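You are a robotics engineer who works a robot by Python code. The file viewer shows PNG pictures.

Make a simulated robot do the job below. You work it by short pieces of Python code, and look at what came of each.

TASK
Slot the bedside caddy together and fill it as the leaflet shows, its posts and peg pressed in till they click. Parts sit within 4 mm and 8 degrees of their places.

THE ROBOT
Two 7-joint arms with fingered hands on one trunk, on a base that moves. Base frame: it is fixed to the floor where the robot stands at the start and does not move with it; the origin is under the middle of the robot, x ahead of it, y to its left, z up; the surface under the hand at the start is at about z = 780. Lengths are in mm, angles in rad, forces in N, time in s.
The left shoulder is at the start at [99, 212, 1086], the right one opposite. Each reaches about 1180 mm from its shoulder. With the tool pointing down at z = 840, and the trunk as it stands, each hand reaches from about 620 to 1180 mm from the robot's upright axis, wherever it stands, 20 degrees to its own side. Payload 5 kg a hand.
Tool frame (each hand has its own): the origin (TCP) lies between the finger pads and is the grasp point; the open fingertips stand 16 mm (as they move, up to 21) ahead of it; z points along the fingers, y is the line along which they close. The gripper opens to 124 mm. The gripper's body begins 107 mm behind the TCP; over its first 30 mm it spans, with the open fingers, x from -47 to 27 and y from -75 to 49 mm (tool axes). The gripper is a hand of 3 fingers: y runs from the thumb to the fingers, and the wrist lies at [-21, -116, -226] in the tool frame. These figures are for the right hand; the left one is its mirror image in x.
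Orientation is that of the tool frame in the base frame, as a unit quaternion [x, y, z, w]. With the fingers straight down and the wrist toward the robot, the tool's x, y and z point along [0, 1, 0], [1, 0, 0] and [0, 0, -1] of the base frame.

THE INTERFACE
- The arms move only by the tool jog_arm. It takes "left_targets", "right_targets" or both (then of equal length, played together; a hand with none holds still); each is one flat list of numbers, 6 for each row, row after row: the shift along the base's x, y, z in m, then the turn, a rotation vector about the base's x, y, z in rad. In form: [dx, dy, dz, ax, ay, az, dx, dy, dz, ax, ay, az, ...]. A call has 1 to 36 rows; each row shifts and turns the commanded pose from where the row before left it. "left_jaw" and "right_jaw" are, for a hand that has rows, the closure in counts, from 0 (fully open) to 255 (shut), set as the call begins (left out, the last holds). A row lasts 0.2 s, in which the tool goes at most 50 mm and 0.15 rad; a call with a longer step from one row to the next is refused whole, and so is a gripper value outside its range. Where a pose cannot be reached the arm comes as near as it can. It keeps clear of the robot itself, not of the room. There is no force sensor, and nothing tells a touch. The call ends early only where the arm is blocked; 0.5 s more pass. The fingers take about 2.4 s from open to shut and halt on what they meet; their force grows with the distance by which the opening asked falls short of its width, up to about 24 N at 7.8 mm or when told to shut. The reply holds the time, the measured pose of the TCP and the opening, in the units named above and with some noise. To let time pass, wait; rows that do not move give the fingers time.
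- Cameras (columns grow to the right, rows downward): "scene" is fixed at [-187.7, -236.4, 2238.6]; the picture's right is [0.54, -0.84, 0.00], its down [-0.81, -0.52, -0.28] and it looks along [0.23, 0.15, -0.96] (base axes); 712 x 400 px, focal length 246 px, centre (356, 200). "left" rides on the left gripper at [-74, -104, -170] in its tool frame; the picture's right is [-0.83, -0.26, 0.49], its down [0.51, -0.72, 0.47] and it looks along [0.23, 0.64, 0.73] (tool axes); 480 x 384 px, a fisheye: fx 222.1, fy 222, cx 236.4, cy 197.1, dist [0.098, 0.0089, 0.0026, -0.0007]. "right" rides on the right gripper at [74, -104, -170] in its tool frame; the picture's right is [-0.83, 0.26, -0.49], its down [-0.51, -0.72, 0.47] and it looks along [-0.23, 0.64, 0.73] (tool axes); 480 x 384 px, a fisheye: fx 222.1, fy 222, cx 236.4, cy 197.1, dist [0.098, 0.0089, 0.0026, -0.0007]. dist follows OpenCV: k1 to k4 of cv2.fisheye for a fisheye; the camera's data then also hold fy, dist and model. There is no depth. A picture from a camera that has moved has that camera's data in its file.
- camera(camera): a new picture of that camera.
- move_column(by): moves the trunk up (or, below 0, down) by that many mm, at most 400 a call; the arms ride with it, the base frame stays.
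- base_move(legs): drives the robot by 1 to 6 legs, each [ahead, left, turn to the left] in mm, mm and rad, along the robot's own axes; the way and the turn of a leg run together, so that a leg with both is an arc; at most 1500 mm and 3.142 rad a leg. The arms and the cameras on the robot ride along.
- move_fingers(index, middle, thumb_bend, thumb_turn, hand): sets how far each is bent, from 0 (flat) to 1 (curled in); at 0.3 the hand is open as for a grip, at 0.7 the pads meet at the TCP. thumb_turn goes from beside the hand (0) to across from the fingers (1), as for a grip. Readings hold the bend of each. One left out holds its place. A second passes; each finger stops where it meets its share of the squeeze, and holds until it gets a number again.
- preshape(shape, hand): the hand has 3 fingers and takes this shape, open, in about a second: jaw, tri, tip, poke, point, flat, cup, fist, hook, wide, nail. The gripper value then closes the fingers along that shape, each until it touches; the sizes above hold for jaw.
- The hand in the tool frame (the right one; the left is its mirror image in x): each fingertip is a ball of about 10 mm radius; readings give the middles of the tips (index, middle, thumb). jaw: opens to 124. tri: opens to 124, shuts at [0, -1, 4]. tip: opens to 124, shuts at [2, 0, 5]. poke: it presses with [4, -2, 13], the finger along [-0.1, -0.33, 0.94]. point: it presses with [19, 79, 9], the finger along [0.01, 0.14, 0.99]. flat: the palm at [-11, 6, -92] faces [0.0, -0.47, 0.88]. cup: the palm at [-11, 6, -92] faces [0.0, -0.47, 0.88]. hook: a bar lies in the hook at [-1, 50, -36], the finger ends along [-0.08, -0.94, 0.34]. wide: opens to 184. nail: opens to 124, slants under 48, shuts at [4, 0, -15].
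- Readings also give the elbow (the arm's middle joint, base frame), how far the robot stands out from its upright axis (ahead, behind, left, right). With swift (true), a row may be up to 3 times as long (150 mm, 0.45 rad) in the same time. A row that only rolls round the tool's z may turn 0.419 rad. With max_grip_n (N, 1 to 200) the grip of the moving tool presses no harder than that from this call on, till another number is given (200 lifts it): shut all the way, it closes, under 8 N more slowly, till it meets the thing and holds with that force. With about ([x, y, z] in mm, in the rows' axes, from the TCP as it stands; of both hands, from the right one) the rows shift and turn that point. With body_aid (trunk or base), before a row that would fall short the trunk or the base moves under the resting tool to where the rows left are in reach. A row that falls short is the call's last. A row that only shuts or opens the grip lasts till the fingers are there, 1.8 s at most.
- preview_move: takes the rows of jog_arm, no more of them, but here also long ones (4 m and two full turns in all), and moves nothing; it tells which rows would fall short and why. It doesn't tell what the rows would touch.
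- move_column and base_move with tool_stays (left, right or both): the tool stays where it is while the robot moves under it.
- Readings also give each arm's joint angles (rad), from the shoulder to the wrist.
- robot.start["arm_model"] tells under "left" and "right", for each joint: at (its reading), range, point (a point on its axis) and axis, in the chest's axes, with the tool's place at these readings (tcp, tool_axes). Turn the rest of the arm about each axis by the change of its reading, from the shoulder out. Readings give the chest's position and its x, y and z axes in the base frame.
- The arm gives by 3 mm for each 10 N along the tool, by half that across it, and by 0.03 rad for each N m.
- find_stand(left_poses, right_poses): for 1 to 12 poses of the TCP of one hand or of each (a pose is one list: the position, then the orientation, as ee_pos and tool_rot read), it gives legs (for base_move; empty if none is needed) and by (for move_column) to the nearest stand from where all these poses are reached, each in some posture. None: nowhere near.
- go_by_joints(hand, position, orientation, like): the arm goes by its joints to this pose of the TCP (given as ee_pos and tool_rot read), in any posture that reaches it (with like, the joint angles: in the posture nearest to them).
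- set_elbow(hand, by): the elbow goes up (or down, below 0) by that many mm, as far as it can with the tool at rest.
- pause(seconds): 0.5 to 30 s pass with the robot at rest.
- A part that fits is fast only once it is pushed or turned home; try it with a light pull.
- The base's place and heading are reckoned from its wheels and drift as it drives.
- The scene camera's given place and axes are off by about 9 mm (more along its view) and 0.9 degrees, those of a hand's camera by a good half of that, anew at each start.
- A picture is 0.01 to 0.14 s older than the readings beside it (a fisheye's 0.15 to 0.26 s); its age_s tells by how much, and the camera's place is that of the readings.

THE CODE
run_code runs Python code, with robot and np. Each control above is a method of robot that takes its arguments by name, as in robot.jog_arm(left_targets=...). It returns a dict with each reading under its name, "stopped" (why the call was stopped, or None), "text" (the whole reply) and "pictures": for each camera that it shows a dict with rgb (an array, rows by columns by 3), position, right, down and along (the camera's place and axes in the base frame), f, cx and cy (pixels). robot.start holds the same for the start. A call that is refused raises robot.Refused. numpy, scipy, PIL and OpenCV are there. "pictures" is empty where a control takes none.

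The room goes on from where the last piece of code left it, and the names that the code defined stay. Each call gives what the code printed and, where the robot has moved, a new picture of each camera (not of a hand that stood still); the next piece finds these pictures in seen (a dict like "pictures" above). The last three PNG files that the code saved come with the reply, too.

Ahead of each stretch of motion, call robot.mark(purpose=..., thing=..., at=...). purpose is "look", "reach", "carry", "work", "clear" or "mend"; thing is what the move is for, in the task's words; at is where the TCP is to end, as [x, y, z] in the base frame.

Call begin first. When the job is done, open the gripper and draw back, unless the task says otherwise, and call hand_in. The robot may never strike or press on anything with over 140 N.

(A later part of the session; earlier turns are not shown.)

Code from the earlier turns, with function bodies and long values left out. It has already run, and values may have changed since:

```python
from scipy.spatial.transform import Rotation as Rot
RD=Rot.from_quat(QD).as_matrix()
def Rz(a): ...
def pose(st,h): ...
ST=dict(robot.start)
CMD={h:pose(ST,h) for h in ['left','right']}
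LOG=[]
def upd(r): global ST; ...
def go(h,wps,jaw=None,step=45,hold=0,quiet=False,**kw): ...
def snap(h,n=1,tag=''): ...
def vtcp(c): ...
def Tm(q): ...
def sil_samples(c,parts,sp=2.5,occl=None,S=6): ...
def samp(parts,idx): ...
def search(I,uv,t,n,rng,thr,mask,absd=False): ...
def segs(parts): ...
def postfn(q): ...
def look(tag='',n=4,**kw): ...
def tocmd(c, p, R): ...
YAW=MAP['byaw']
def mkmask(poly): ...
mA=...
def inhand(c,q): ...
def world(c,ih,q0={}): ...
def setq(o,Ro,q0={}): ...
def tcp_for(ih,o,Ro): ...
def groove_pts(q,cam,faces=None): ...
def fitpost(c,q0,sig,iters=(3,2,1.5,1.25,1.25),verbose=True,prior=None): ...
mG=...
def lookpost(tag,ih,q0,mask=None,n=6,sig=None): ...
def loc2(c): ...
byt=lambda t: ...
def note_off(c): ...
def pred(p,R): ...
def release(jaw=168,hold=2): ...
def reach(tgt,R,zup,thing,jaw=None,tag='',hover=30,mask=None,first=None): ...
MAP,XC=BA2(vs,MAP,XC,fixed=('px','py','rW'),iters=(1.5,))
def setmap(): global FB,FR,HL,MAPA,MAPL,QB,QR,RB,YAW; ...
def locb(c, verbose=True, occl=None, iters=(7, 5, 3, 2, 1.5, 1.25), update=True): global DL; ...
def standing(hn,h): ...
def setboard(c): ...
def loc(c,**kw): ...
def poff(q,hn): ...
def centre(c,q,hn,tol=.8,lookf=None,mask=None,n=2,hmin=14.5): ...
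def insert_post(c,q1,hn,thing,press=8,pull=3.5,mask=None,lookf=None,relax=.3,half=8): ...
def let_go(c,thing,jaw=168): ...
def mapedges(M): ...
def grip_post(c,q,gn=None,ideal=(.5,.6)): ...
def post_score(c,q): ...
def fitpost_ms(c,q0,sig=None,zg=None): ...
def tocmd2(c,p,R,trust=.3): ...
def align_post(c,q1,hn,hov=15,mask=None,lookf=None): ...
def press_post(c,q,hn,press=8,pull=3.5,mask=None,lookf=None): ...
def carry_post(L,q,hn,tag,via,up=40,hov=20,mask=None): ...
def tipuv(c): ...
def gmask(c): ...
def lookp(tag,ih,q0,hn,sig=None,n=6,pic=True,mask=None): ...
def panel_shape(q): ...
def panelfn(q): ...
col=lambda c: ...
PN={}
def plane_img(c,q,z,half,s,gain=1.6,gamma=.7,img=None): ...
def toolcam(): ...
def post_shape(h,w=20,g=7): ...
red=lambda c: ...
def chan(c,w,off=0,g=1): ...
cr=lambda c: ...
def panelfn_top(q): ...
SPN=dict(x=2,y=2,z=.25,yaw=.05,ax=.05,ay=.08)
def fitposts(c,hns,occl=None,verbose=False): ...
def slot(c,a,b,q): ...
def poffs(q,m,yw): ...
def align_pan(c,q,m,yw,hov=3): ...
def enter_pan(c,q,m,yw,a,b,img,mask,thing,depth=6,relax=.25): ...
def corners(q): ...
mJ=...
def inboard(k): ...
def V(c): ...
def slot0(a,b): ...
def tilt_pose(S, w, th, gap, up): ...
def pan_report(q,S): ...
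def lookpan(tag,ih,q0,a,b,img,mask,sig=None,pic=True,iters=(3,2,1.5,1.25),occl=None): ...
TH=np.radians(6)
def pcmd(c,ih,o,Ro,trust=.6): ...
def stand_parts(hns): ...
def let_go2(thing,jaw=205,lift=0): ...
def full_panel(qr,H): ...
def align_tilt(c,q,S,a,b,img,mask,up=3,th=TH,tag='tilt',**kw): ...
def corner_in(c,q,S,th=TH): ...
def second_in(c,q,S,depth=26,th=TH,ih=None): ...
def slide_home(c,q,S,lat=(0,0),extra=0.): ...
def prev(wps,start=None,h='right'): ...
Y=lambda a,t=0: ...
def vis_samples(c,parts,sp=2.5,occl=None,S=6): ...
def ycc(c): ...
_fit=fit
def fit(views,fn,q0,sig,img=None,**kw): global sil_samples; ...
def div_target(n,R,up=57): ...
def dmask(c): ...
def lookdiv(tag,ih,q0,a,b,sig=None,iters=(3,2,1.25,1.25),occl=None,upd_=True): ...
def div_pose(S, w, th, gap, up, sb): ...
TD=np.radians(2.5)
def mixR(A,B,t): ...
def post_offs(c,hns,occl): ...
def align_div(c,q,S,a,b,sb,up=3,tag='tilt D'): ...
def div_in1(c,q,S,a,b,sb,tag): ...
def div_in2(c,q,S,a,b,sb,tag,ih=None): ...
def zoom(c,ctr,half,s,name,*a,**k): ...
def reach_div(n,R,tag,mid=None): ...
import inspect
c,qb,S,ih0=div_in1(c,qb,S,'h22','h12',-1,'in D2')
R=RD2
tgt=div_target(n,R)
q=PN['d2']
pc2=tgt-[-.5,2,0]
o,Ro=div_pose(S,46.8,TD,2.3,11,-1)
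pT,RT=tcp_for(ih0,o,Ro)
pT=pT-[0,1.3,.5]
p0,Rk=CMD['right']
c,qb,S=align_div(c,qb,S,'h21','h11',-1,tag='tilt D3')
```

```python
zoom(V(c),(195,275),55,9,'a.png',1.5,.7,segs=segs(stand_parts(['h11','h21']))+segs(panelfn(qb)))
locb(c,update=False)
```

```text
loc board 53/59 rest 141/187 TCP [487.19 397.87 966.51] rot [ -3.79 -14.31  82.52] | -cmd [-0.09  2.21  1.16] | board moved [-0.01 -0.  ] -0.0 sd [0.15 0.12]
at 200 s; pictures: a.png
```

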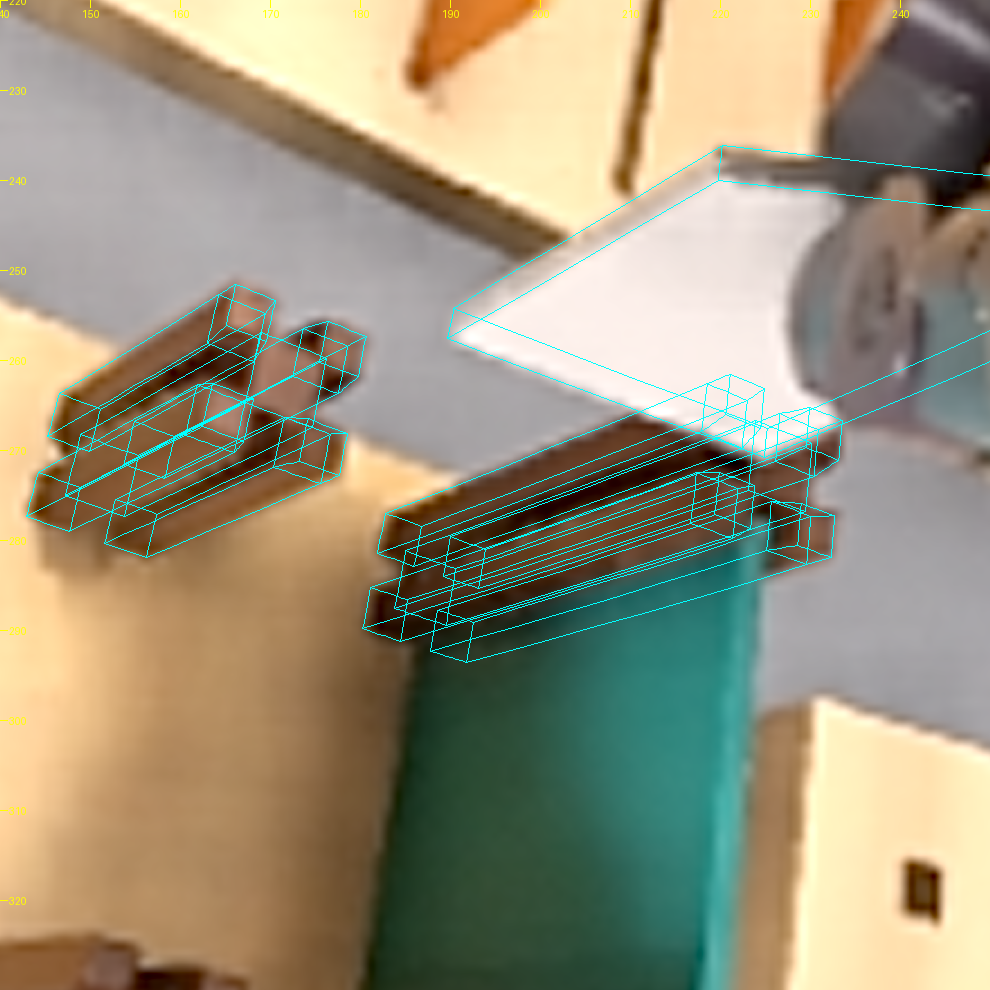

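```python
c,qb,S,ih0=div_in1(c,qb,S,'h21','h11',-1,'in D3')
```

```text
loc board 51/56 rest 143/176 TCP [490.3  398.55 939.26] rot [ -3.7  -13.71  83.01] | -cmd [0.61 3.25 1.58] | board moved [-0.11  0.29] -0.03 sd [0.14 0.12]
x=491.05(0.37) y=395.19(0.23) z=879.36(0.40) yaw=93.16(0.44) ax=-0.53(0.26) ay=-1.17(0.54) | n [44] med [0.14]
  in hand [ 10.11 -10.61  58.18] [4.4, 5.8, 5.2] [-0.5, -12.0, 2.6]
  corner a [ 0.45 -0.86  5.01] corner b [  0.23   0.45 -23.96] yaw -0.28 tilt [-1.14  0.6 ]
at 202 s; pictures: scene, right, a.png
```

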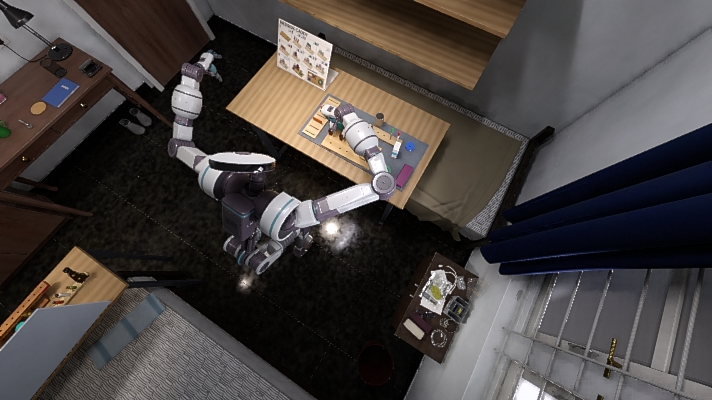

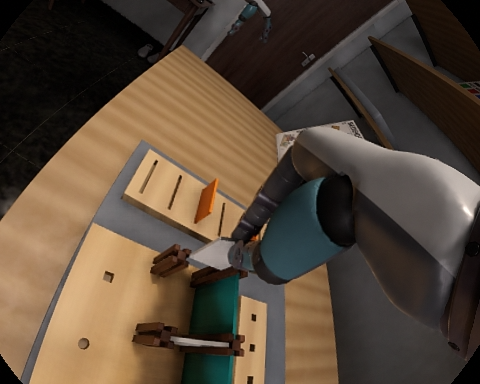

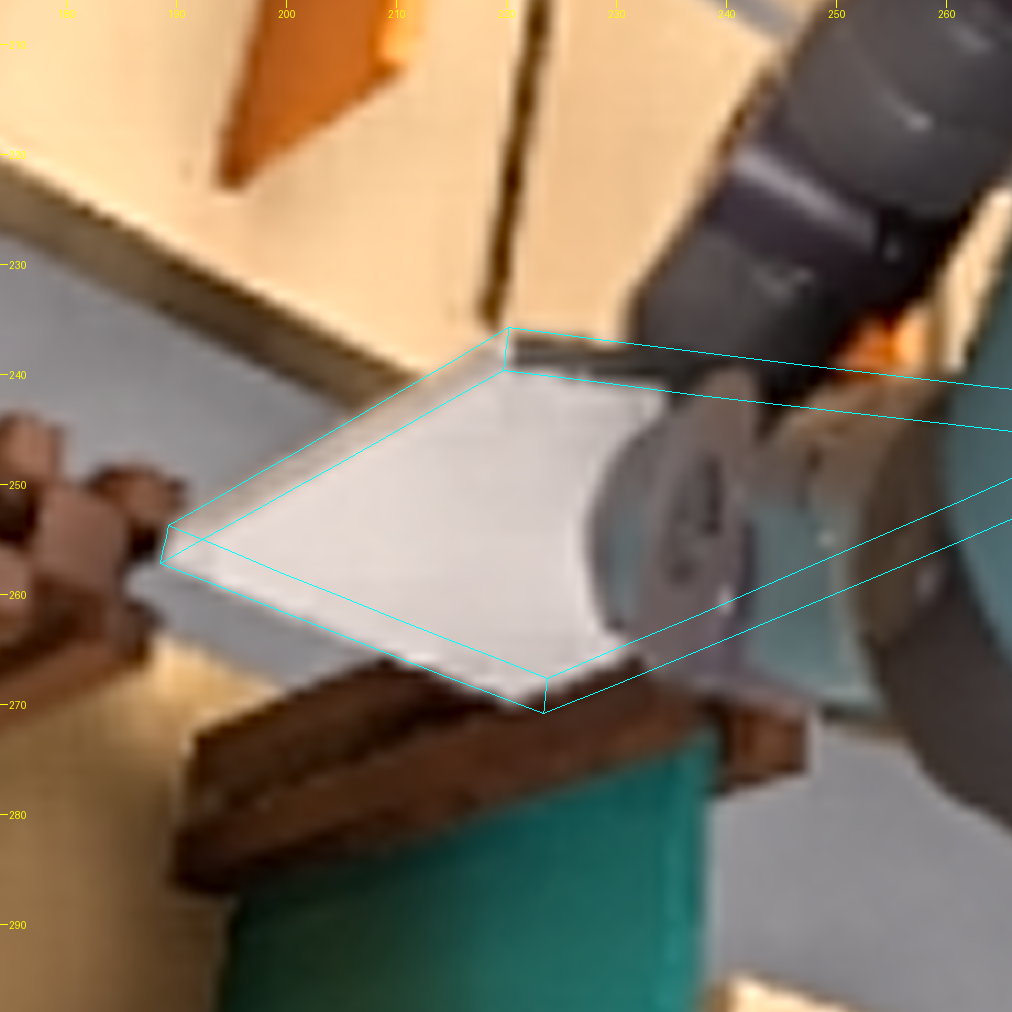

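```python
ih1=inhand(c,qb); w=46.8; P_=lambda th,gap,up:pcmd(c,ih1,*div_pose(S,w,th,gap,up,-1),trust=.9)
go('right',[(*P_(np.radians(1.6),0.,-36),3),(*P_(0,.6,-52),4)],hold=1,quiet=True)
c=snap('right',6,'in2 D3'); c['cmd']=CMD['right']; c['mask']=mG; locb(c,iters=(4,3,2,1.5,1.25),update=False)
qb=world(c,ih1,qb); pan_report(qb,S); print(qb['z']-MAP['bz'], pose(ST,'right')[0]-CMD['right'][0])
zoom(V(c),(228,252),40,13,'a.png',1.3,.8,segs=segs(panelfn(qb)))
```

```text
loc board 50/57 rest 122/162 TCP [490.61 396.71 911.22] rot [ -2.27 -13.18  83.42] | -cmd [-0.26  2.    0.89] | board moved [-0.07 -0.23] -0.02 sd [0.13 0.12]
  corner a [ -0.89   0.15 -22.59] corner b [ -0.72   1.45 -52.52] yaw 0.21 tilt [ 0.04 -0.08]
37.79302327034998 [-1.17 -0.51  1.07]
at 205 s; pictures: scene, right, a.png
```

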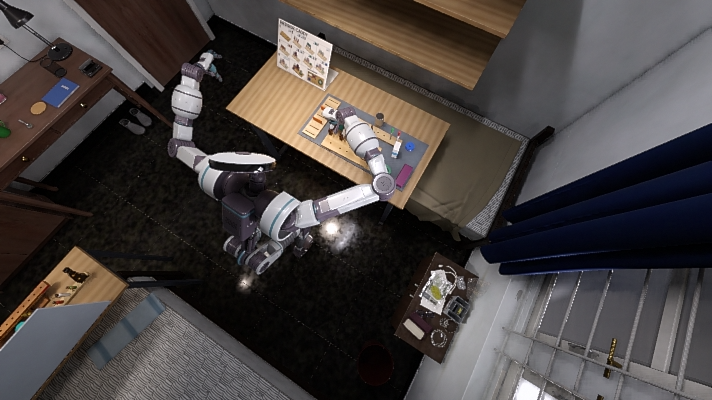

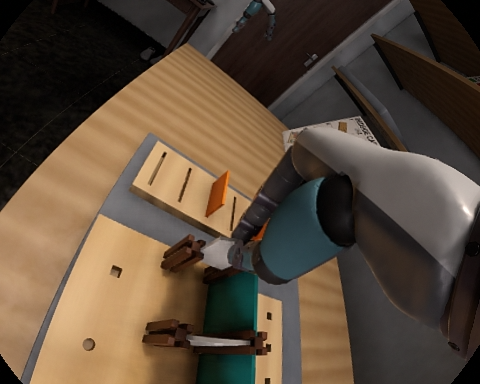

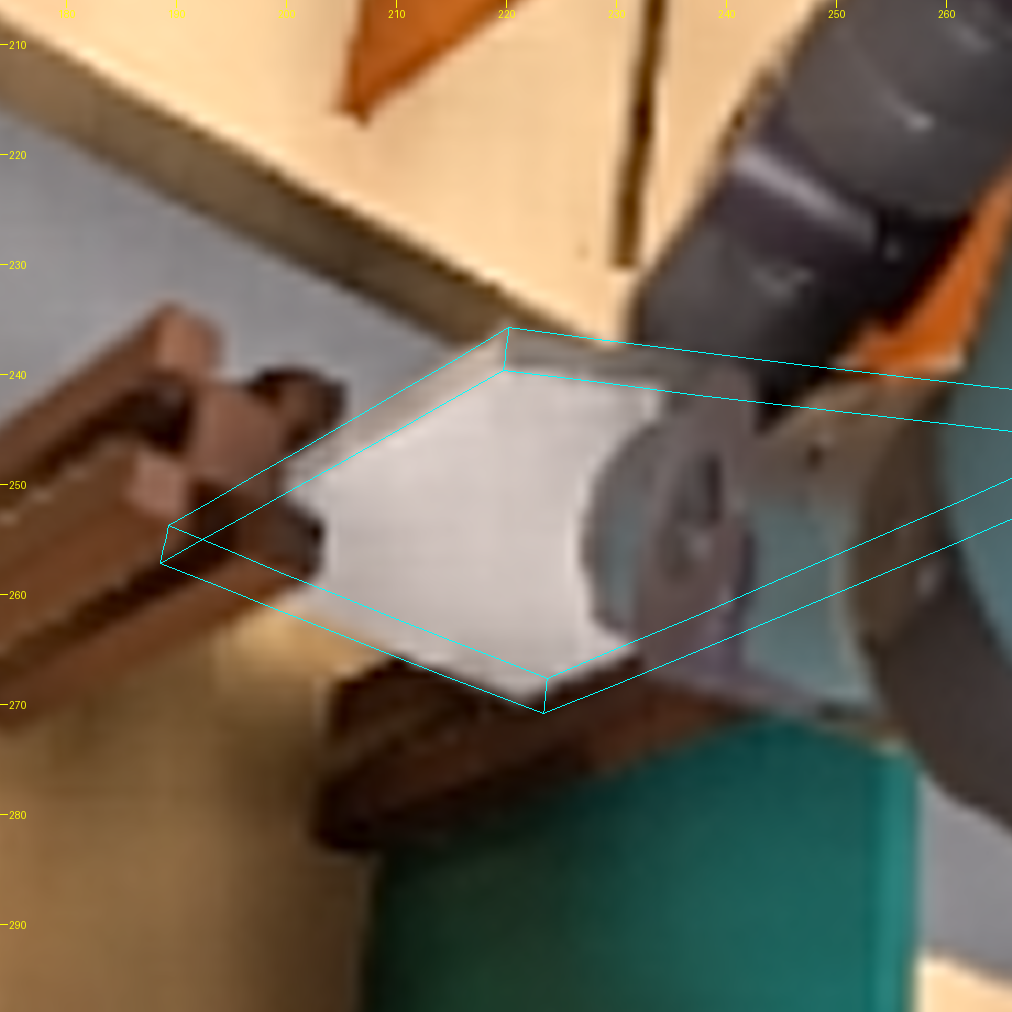

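```python
slide_home(c,qb,S,lat=(.3,.6),extra=0.5)
c=snap('right',6,'home D3'); c['cmd']=CMD['right']; c['mask']=mG; locb(c,iters=(4,3,2,1.5,1.25),update=False)
qb=world(c,ih1,qb); pan_report(qb,S); print(qb['z']-MAP['bz'], pose(ST,'right')[0]-CMD['right'][0])
k=byt('hover T2'); p,R=vtcp(k); sg=[]
for y in range(0,101,10): sg.append((p+R@[8,y,10],p+R@[8,y,-100]))
for z in range(-100,11,10): sg.append((p+R@[8,0,z],p+R@[8,100,z]))
zoom(V(k),(270,190),85,6,'b.png',1.5,.7,segs=sg); print(k['st']['right_fingertips'], inhand(k,dict(x=0,y=0,z=0,yaw=0,ax=0,ay=0))[1])
print([l['tag'] for l in LOG])
```

```text
loc board 48/55 rest 87/124 TCP [490.54 397.01 875.16] rot [ -2.23 -13.13  83.4 ] | -cmd [-0.63  1.7   3.13] | board moved [-0.11 -0.22] -0.04 sd [0.12 0.13]
  corner a [ -0.58   0.27 -58.62] corner b [ -0.42   1.57 -88.6 ] yaw 0.19 tilt [ 0.1  -0.09]
1.7389722719243537 [-3.07 -0.41  3.57]
[[7.5, 6.9, 4.9], [-16.2, 7.5, 5.1], [-0.2, -11.9, 3.0]] [[-0.07  0.99 -0.1 ]
 [ 1.    0.07 -0.04]
 [-0.03 -0.1  -0.99]]
['start', 'start', 'start', 'leaf1', 'leaf2', 'stand', 'tipopen', 'A', 'B', 'hover s1', 'at s1', 'grip s1', 'hover h21', 'low h21', 'half h21', 'press h21', 'press2 h21', 'pull h21', 'at s2', 'hover short post', 'low h22', 'half h22', 'half2 h22', 'press h22', 'pull h22', 'rel h22', 'at s3', 'hover h23', 'low h23', 'ctr h23', 'ctr h23', 'half h23', 'retry h23', 'low2 h23', 'half h23', 'press h23', 'pull h23', 'at t1', 'hover h13', 'low h13', 'half h13', 'press h13', 'pull h13', 'at t2', 'hover h12', 'low h12', 'half h12', 'press h12', 'pull h12', 'at t3', 'hover h11', 'low h11', 'half h11', 'half2 h11', 'press h11', 'pull h11', 'hover t1', 'grip t1', 'hover T1', 'low T1', 'in teal back panel', 'tilt T1', 'corner T1', 'in T1', 'home T1', 'at t2p', 'grip t2', 'hover T2',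 'tilt T2', 'corner T2', 'in T2', 'home T2', 'at d1', 'grip d1', 'hover D1', 'tilt D1', 'in D1', 'in2 D1', 'home D1', 'at d3', 'grip d3', 'hover D2', 'tilt D2', 'in D2', 'in2 D2', 'home D2', 'sc D2', 'over d2', 'at d2', 'hover D3', 'tilt D3', 'in D3', 'in2 D3', 'home D3']
at 206 s; pictures: scene, right, b.png
```

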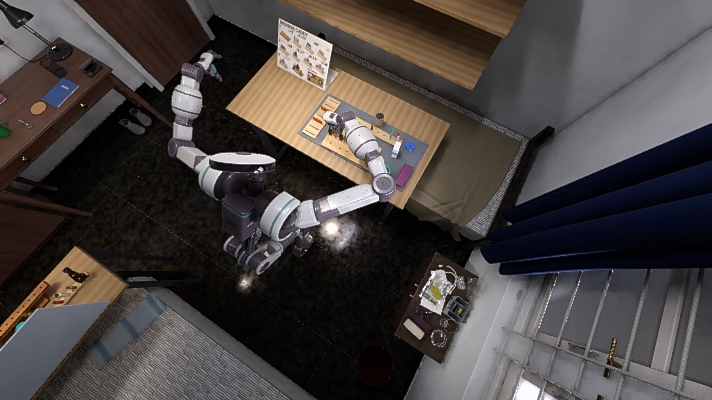

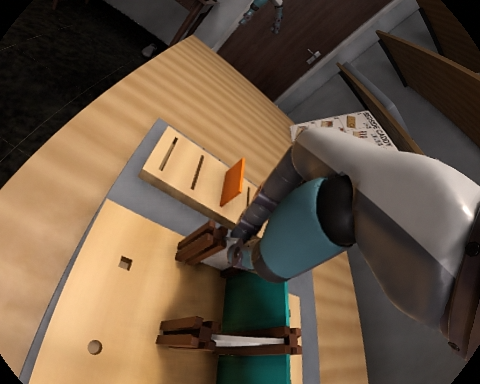

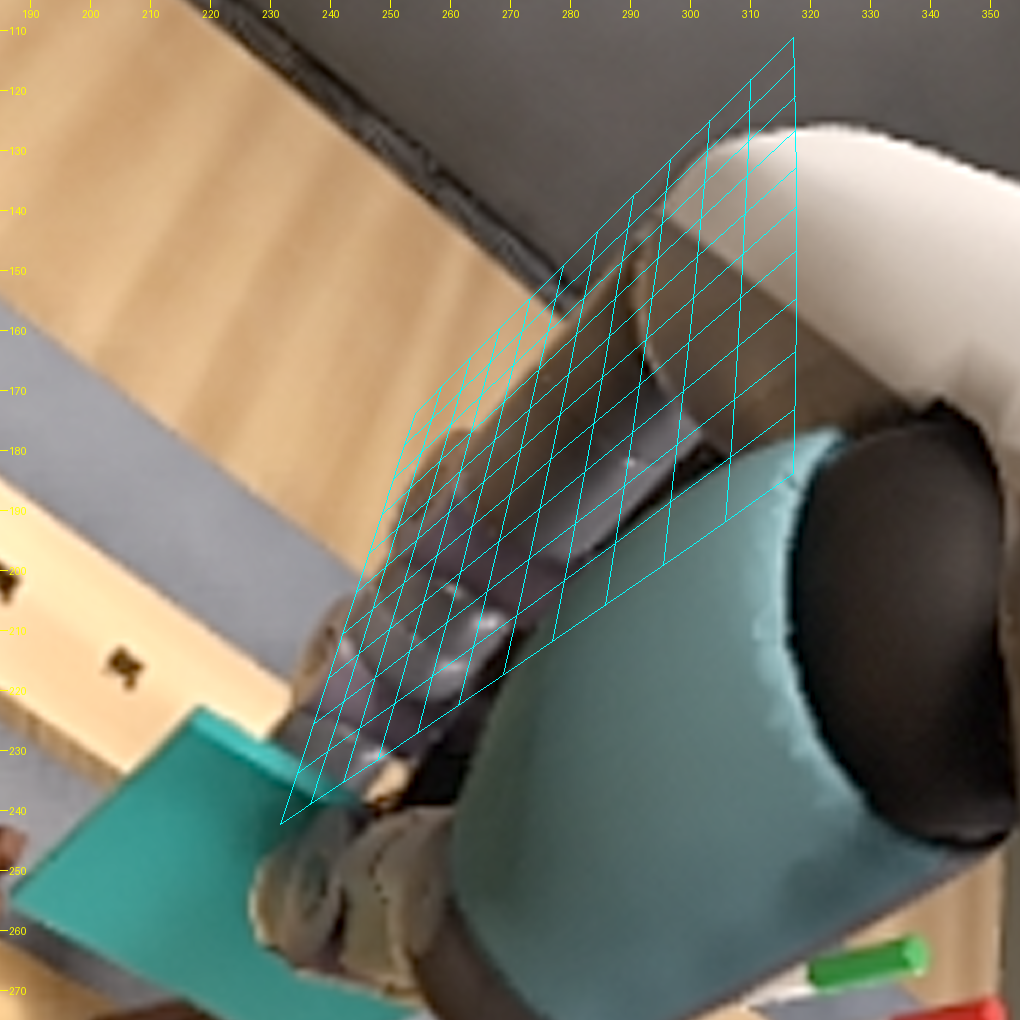

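```python
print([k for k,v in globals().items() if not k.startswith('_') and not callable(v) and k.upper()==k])
for t in ['hover t1','grip t1','at t2p','grip t2','home T2']:
    k=byt(t); p,R=vtcp(k); print(t,p,np.degrees(Rot.from_matrix(R@RD.T).as_rotvec()),k['st']['right_opening'],k['st']['right_fingertips'], p-k['cmd'][0])
k=byt('hover T2'); S2=slot0('h11','h12')
for nm in ['IHT','IHP','ihT','IHJ']:
    if nm in globals(): print(nm,globals()[nm])
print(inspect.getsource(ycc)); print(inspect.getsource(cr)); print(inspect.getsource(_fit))
```

```text
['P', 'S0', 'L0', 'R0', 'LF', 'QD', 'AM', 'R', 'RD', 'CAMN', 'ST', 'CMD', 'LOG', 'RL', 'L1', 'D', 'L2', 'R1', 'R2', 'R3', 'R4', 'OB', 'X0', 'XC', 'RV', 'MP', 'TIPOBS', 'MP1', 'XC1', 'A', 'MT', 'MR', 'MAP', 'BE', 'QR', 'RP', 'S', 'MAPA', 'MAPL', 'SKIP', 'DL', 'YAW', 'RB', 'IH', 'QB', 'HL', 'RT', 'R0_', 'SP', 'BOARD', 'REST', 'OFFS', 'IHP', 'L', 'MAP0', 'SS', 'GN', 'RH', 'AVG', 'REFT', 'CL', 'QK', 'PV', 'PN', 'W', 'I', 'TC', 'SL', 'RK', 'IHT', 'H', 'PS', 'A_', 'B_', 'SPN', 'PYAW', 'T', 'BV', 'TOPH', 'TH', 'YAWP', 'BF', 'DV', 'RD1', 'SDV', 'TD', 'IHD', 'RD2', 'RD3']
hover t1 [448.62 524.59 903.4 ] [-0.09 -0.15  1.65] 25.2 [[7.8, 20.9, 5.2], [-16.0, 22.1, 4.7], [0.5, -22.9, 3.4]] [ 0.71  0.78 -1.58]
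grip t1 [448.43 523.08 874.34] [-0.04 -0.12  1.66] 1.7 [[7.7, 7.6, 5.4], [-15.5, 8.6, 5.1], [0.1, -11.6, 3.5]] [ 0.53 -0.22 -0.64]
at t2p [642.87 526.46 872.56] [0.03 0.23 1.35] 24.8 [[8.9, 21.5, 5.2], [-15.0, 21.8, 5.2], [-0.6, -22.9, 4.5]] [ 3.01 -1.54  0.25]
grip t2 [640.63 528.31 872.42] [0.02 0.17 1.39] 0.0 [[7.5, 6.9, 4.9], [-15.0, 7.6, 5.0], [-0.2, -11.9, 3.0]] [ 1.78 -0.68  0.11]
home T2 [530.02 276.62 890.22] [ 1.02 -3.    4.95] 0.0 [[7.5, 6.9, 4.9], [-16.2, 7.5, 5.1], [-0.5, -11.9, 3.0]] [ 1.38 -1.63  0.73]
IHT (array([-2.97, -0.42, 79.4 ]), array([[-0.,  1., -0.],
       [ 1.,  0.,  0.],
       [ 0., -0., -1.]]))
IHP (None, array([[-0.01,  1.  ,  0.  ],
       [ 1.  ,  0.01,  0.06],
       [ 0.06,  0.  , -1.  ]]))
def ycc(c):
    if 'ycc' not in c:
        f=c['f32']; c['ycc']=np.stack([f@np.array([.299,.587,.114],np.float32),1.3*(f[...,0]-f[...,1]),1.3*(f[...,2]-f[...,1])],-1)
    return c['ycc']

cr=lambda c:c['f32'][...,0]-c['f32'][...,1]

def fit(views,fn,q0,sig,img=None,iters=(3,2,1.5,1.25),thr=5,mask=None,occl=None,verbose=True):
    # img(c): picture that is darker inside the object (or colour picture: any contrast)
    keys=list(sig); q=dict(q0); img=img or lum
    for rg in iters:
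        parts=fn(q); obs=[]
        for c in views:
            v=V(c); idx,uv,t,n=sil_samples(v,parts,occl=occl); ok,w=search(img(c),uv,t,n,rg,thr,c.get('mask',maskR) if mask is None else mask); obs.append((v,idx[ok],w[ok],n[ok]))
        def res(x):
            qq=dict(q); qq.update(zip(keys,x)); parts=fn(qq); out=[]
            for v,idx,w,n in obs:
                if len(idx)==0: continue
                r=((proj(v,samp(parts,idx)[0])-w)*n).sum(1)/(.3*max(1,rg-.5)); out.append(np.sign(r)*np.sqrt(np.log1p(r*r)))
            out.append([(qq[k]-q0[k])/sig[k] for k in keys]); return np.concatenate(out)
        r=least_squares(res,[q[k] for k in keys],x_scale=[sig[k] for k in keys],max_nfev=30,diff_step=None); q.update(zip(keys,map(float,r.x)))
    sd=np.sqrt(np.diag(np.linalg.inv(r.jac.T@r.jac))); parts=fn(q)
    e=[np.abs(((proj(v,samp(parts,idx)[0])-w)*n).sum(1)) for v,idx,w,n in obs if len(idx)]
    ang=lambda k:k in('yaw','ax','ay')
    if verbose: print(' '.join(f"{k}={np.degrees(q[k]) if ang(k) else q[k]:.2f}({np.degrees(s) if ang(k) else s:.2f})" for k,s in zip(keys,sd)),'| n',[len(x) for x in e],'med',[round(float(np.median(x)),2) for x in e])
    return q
at 206 s; pictures: none, as the robot has not moved
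```

```python
let_go2('divider',205)
RO=Y(1.5,0)
def or_target(n):
    q=PN[n]; b=np.array([q['x'],q['y'],q['z']])+Tm(q)[:,2]*(q['hl']-7); return b-RO@np.array([-3.5,-1.2,0])
tgt=or_target('o1'); robot.mark(purpose='reach',thing='front panel',at=list(map(float,tgt)))
p0,Rk=CMD['right']; pc,Rc_=pred(tgt,RO); print(tgt,pc)
go('right',[(p0+[-1,0,28],None,14),(p0+[-4,0,62],None,34),(pc+[0,-8,92],Rc_)],quiet=True)
upd(robot.preshape(shape='jaw',hand='right'))
go('right',[(pc+[0,0,45],Rc_,8)],jaw=205,hold=2,quiet=True)
print(ST['right_opening'])
go('right',[(pc+[0,0,20],Rc_,15),(pc,Rc_,10)],hold=2,quiet=True)
c=snap('right',6,'at o1'); c['cmd']=CMD['right']; c['mask']=mA; loc(c)
q=fit([c],panelfn,PN['o1'],dict(x=1,y=1.5,ay=.05),img=ycc,thr=4); print('off',vtcp(c)[0]-tgt)
zoom(V(c),(235,250),50,10,'a.png',1.2,.8,segs=segs(panelfn(q)))
```

```text
[496.49 525.08 843.82] [496.21 525.18 843.75]
25.8
loc board 38/46 rest 96/109 TCP [495.   526.59 844.38] rot [ 0.21 -0.08  1.53] | -cmd [-1.21  1.42  0.63] | board moved [-0.19 -0.54] 0.13 sd [0.21 0.18]
x=495.32(0.13) y=521.90(0.09) ay=0.50(0.21) | n [59] med [0.12]
off [-1.49  1.51  0.56]
at 216 s; pictures: scene, right, a.png
```

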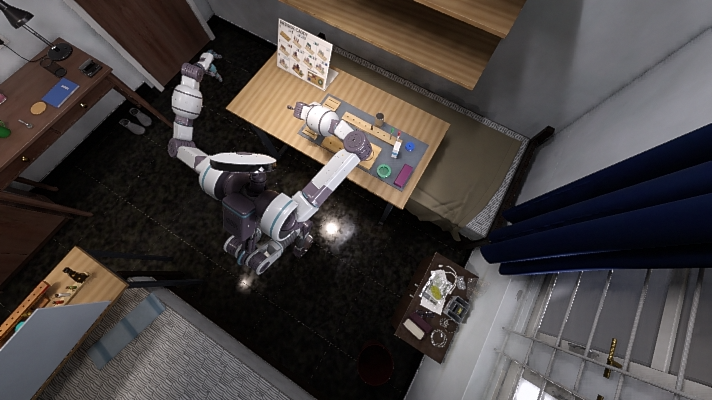

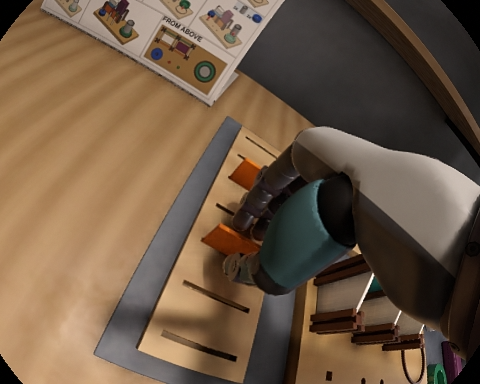

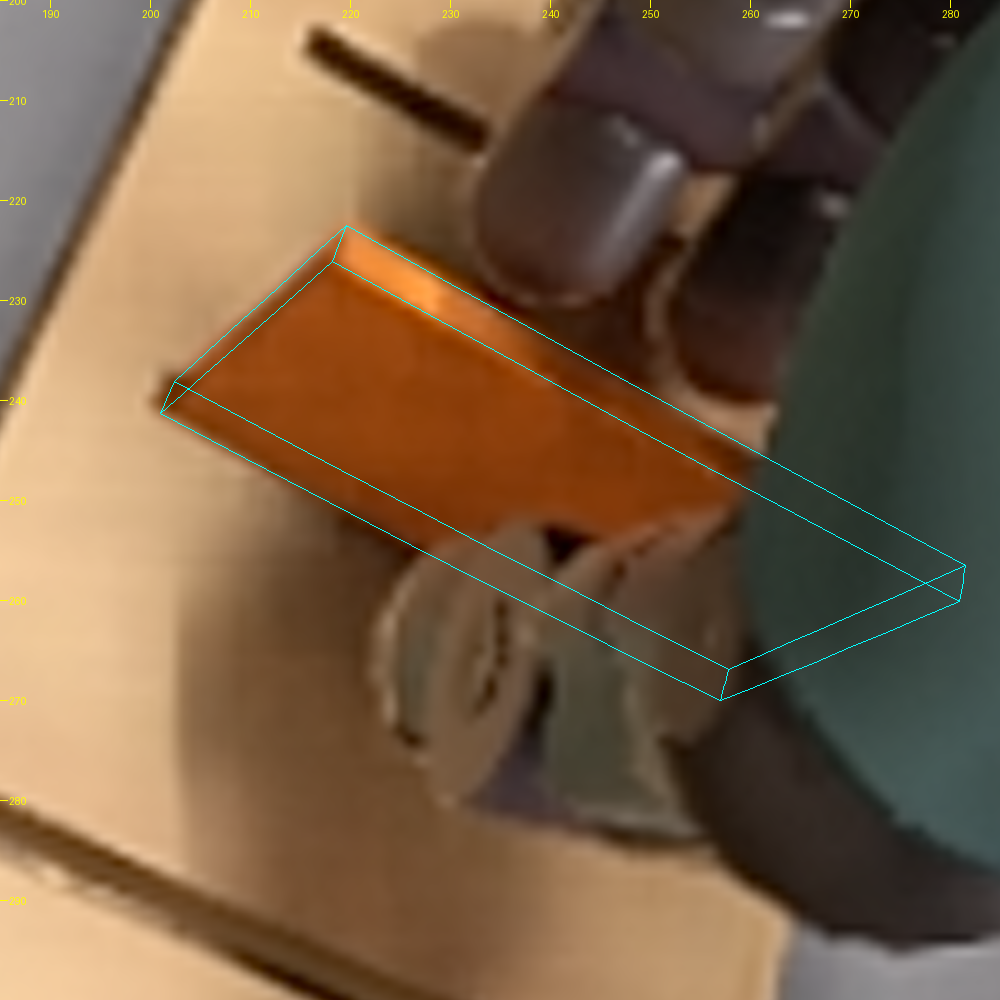

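```python
PN['o1']=q; qo=full_panel(q,55)
go('right',[(CMD['right'][0]+[1.2,-1,0],None)],jaw=255,max_grip_n=14,quiet=True)
go('right',[],jaw=255,hold=1,quiet=True); print(ST['right_opening'],ST['right_fingertips'])
c=snap('right',6,'grip o1'); c['cmd']=CMD['right']; c['mask']=mJ; loc(c)
ih=inhand(c,qo); print(ih)
k=byt('hover T2'); Rt=vtcp(byt('home T2'))[1].T@Rz(YAW); print(Rt)
ihg=(np.array([ih[0][0],-2.3,ih[0][2]])+ (Rt[:,2]-ih[1][:,2])*-44*np.array([0,1,0]),Rt); print(ihg)
S=slot0('h21','h22'); pT,RT=tcp_for(ihg,*tilt_pose(S,70.8,TH,2.3,11)); pc,Rc_=pred(pT,RT); print(pT,pc)
```

```text
0.5 [[8.1, 7.5, 5.6], [-16.1, 9.8, 4.8], [-0.1, -12.9, 3.1]]
loc board 35/44 rest 97/109 TCP [496.75 524.15 843.29] rot [ 0.19 -0.18  1.56] | -cmd [-0.66 -0.02 -0.46] | board moved [-4.38 -0.62] -0.19 sd [0.22 0.16]
(array([-2.36, -1.76, 47.45]), array([[-0.  ,  1.  ,  0.  ],
       [ 1.  ,  0.  ,  0.01],
       [ 0.01,  0.  , -1.  ]]))
[[-0.03  1.    0.02]
 [ 1.    0.03  0.05]
 [ 0.05  0.02 -1.  ]]
(array([-2.36, -4.11, 47.45]), array([[-0.03,  1.  ,  0.02],
       [ 1.  ,  0.03,  0.05],
       [ 0.05,  0.02, -1.  ]]))
[465.6  357.44 935.79] [466.   357.23 935.63]
at 218 s; pictures: scene, right
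```

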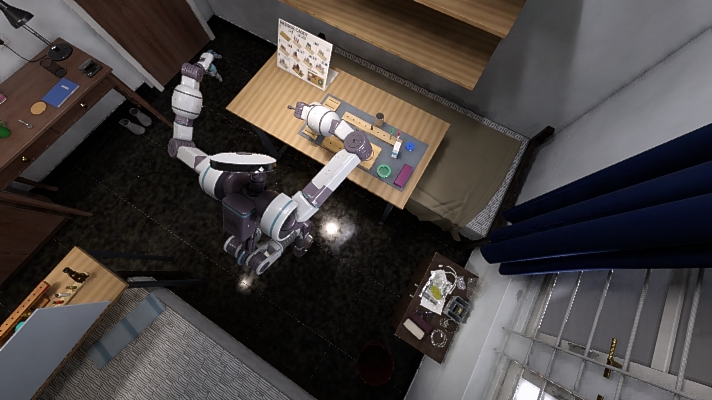

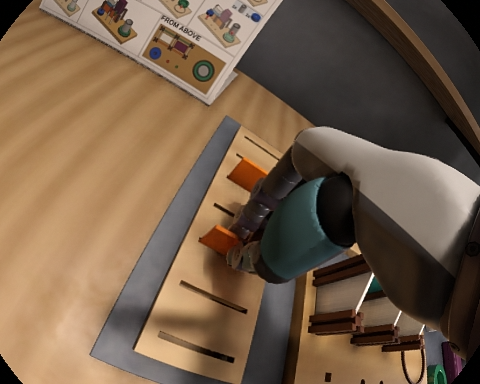

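```python
robot.mark(purpose='carry',thing='front panel',at=list(map(float,pT-[0,0,73])))
p0,Rk=CMD['right']
go('right',[(p0+[0,0,18],None,9),(p0+[-2,-3,60],None,25),(np.r_[p0[:2]+(pc-p0)[:2]*[.7,.3],pc[2]+8],mixR(Rk,Rc_,.4),30),(pc+[0,0,6],Rc_,30),(pc,Rc_,4)],hold=2,quiet=True)
c,qb,S=lookpan('hover O1',ihg,qo,'h21','h22',ycc,mJ,iters=(5,4,3,2,1.5,1.25))
```

```text
loc board 101/122 rest 218/246 TCP [464.34 358.08 937.55] rot [-5.13 -3.11  5.08] | -cmd [-1.66  0.85  1.92] | board moved [ 0.24 -0.58] 0.07 sd [0.1  0.09]
x=465.42(0.21) y=351.36(0.20) z=890.38(0.25) yaw=7.32(0.46) ax=-5.79(0.28) ay=-2.53(0.18) | n [46] med [0.07]
  in hand [-2.44 -1.9  47.55] [[8.6, 5.7, 4.5], [-14.9, 8.9, 4.6], [-0.1, -11.1, 3.0]]
  corner a [-1.36 -1.19 12.75] corner b [ 3.22  0.59 20.24] yaw 3.82 tilt [-5.94 -2.18]
at 221 s; pictures: scene, right, a.png
```

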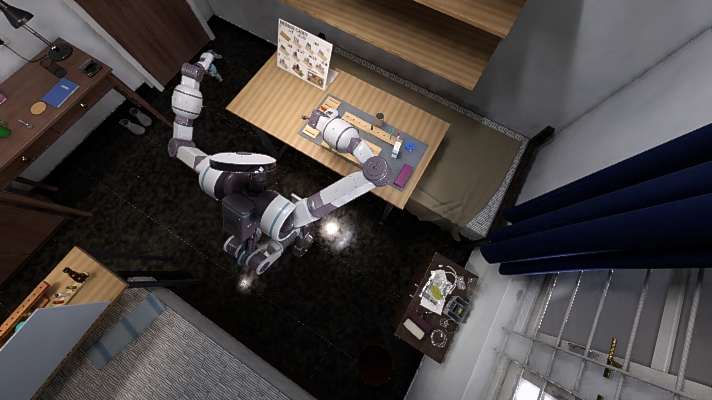

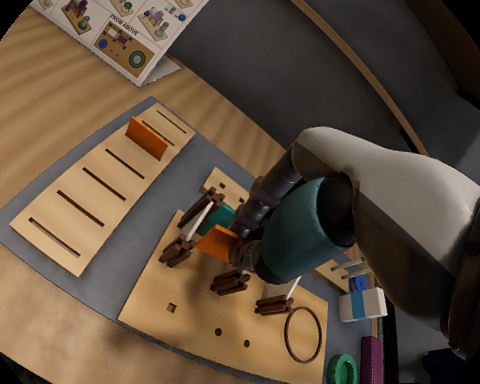

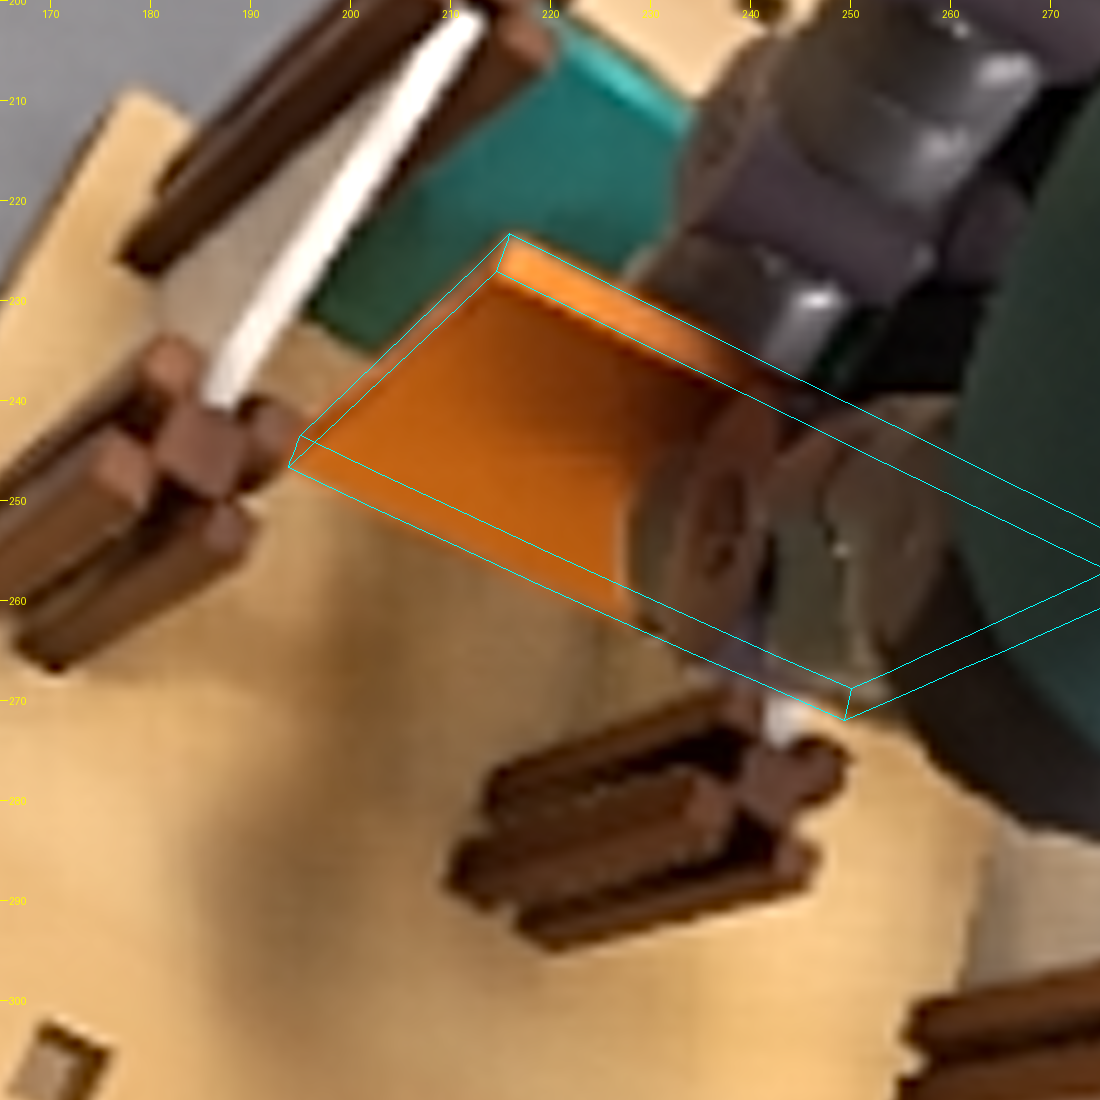

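```python
c,qb,S=align_tilt(c,qb,S,'h21','h22',ycc,mJ,tag='tilt O1')
zoom(V(c),(220,255),50,11,'a.png',1.4,.7,segs=segs(panelfn(qb))+segs(stand_parts(['h21','h22'])))
```

```text
loc board 127/133 rest 228/259 TCP [466.79 356.4  927.94] rot [-5.01 -1.35  1.61] | -cmd [0.23 0.03 1.22] | board moved [ 0.08 -0.01] -0.01 sd [0.09 0.09]
x=465.56(0.20) y=351.23(0.23) z=880.74(0.25) yaw=4.46(0.48) ax=-4.03(0.29) ay=0.30(0.18) | n [47] med [0.1]
  in hand [-0.98 -2.44 47.42] [[9.3, 6.6, 4.7], [-15.2, 8.6, 5.2], [-0.1, -11.1, 3.0]]
  corner a [ 0.34 -1.13  4.39] corner b [1.57 0.28 9.32] yaw 0.97 tilt [-4.    0.54]
at 222 s; pictures: scene, right, a.png
```

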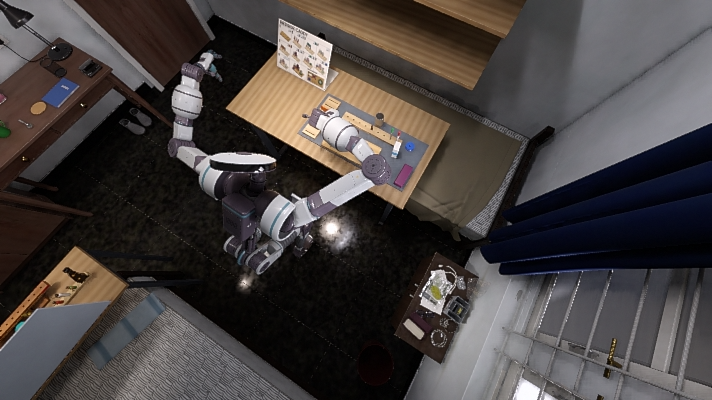

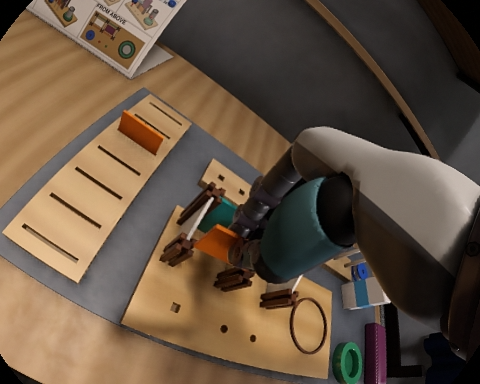

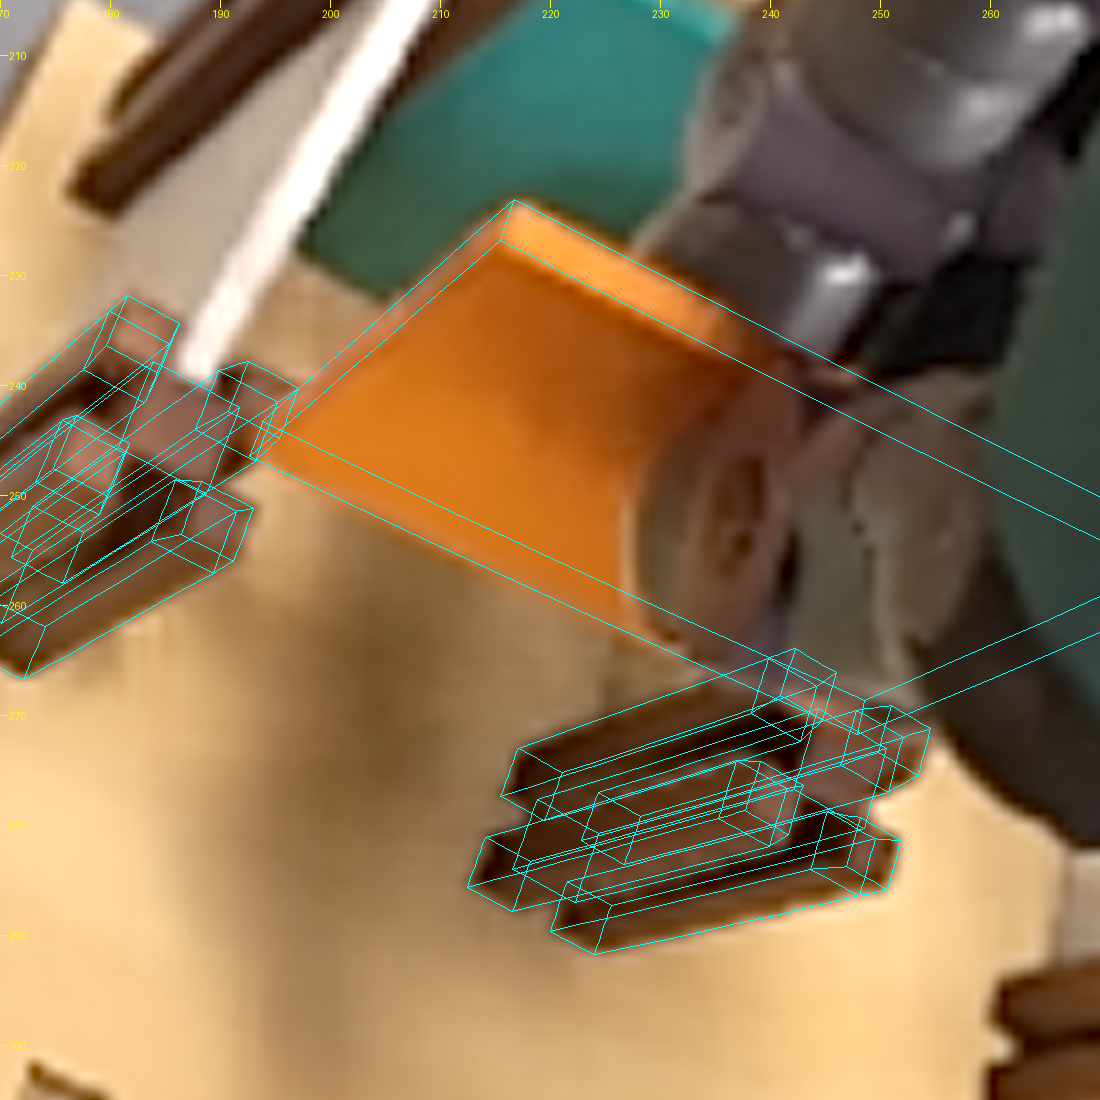

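```python
def same_cam(k,c):
    v=V(c); d=dict(k); d['fixed']=(v['position'],(v['right'],v['down'],v['along'])); return d
k=same_cam(byt('hover O1'),c); g=same_cam(byt('grip o1'),c)
for im_ in (ycc,lambda c:-(c['f32'][...,0]-c['f32'][...,2])):
  for q0 in (qb,world(c,ihg,qb)):
    q=fit([c,k],panelfn,q0,SPN,img=im_,thr=4,iters=(3,2,1.5,1.25)); print(inhand(c,q)[0]); pan_report(q,S)
ims=[]
for j,vv in enumerate((g,k,c)):
    zoom(V(vv),(212,243),26,20,'abc'[j]+'.png',1.3,.8,segs=segs(panelfn(qb)))
```

```text
x=465.94(0.18) y=350.04(0.19) z=880.75(0.25) yaw=4.03(0.37) ax=-5.45(0.24) ay=-0.19(0.15) | n [46, 46] med [0.19, 0.16]
[-2.18 -2.09 47.53]
  corner a [ 0.93 -2.41  3.49] corner b [ 1.6  -0.86 10.22] yaw 0.54 tilt [-5.45  0.14]
x=465.87(0.18) y=349.99(0.18) z=880.81(0.25) yaw=3.86(0.37) ax=-5.51(0.24) ay=-0.21(0.15) | n [46, 46] med [0.19, 0.17]
[-2.23 -2.16 47.47]
  corner a [ 0.96 -2.45  3.51] corner b [ 1.43 -0.9  10.33] yaw 0.37 tilt [-5.52  0.12]
x=465.99(0.18) y=349.85(0.19) z=880.75(0.25) yaw=3.98(0.37) ax=-5.47(0.24) ay=-0.19(0.15) | n [47, 48] med [0.23, 0.15]
[-2.37 -2.04 47.55]
  corner a [ 1.   -2.6   3.48] corner b [ 1.61 -1.05 10.23] yaw 0.48 tilt [-5.47  0.14]
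x=465.92(0.18) y=349.78(0.18) z=880.81(0.25) yaw=3.79(0.37) ax=-5.56(0.24) ay=-0.21(0.15) | n [47, 48] med [0.24, 0.16]
[-2.44 -2.11 47.49]
  corner a [ 1.05 -2.67  3.48] corner b [ 1.42 -1.1  10.35] yaw 0.3 tilt [-5.56  0.13]
at 222 s; pictures: a.png, b.png, c.png
```

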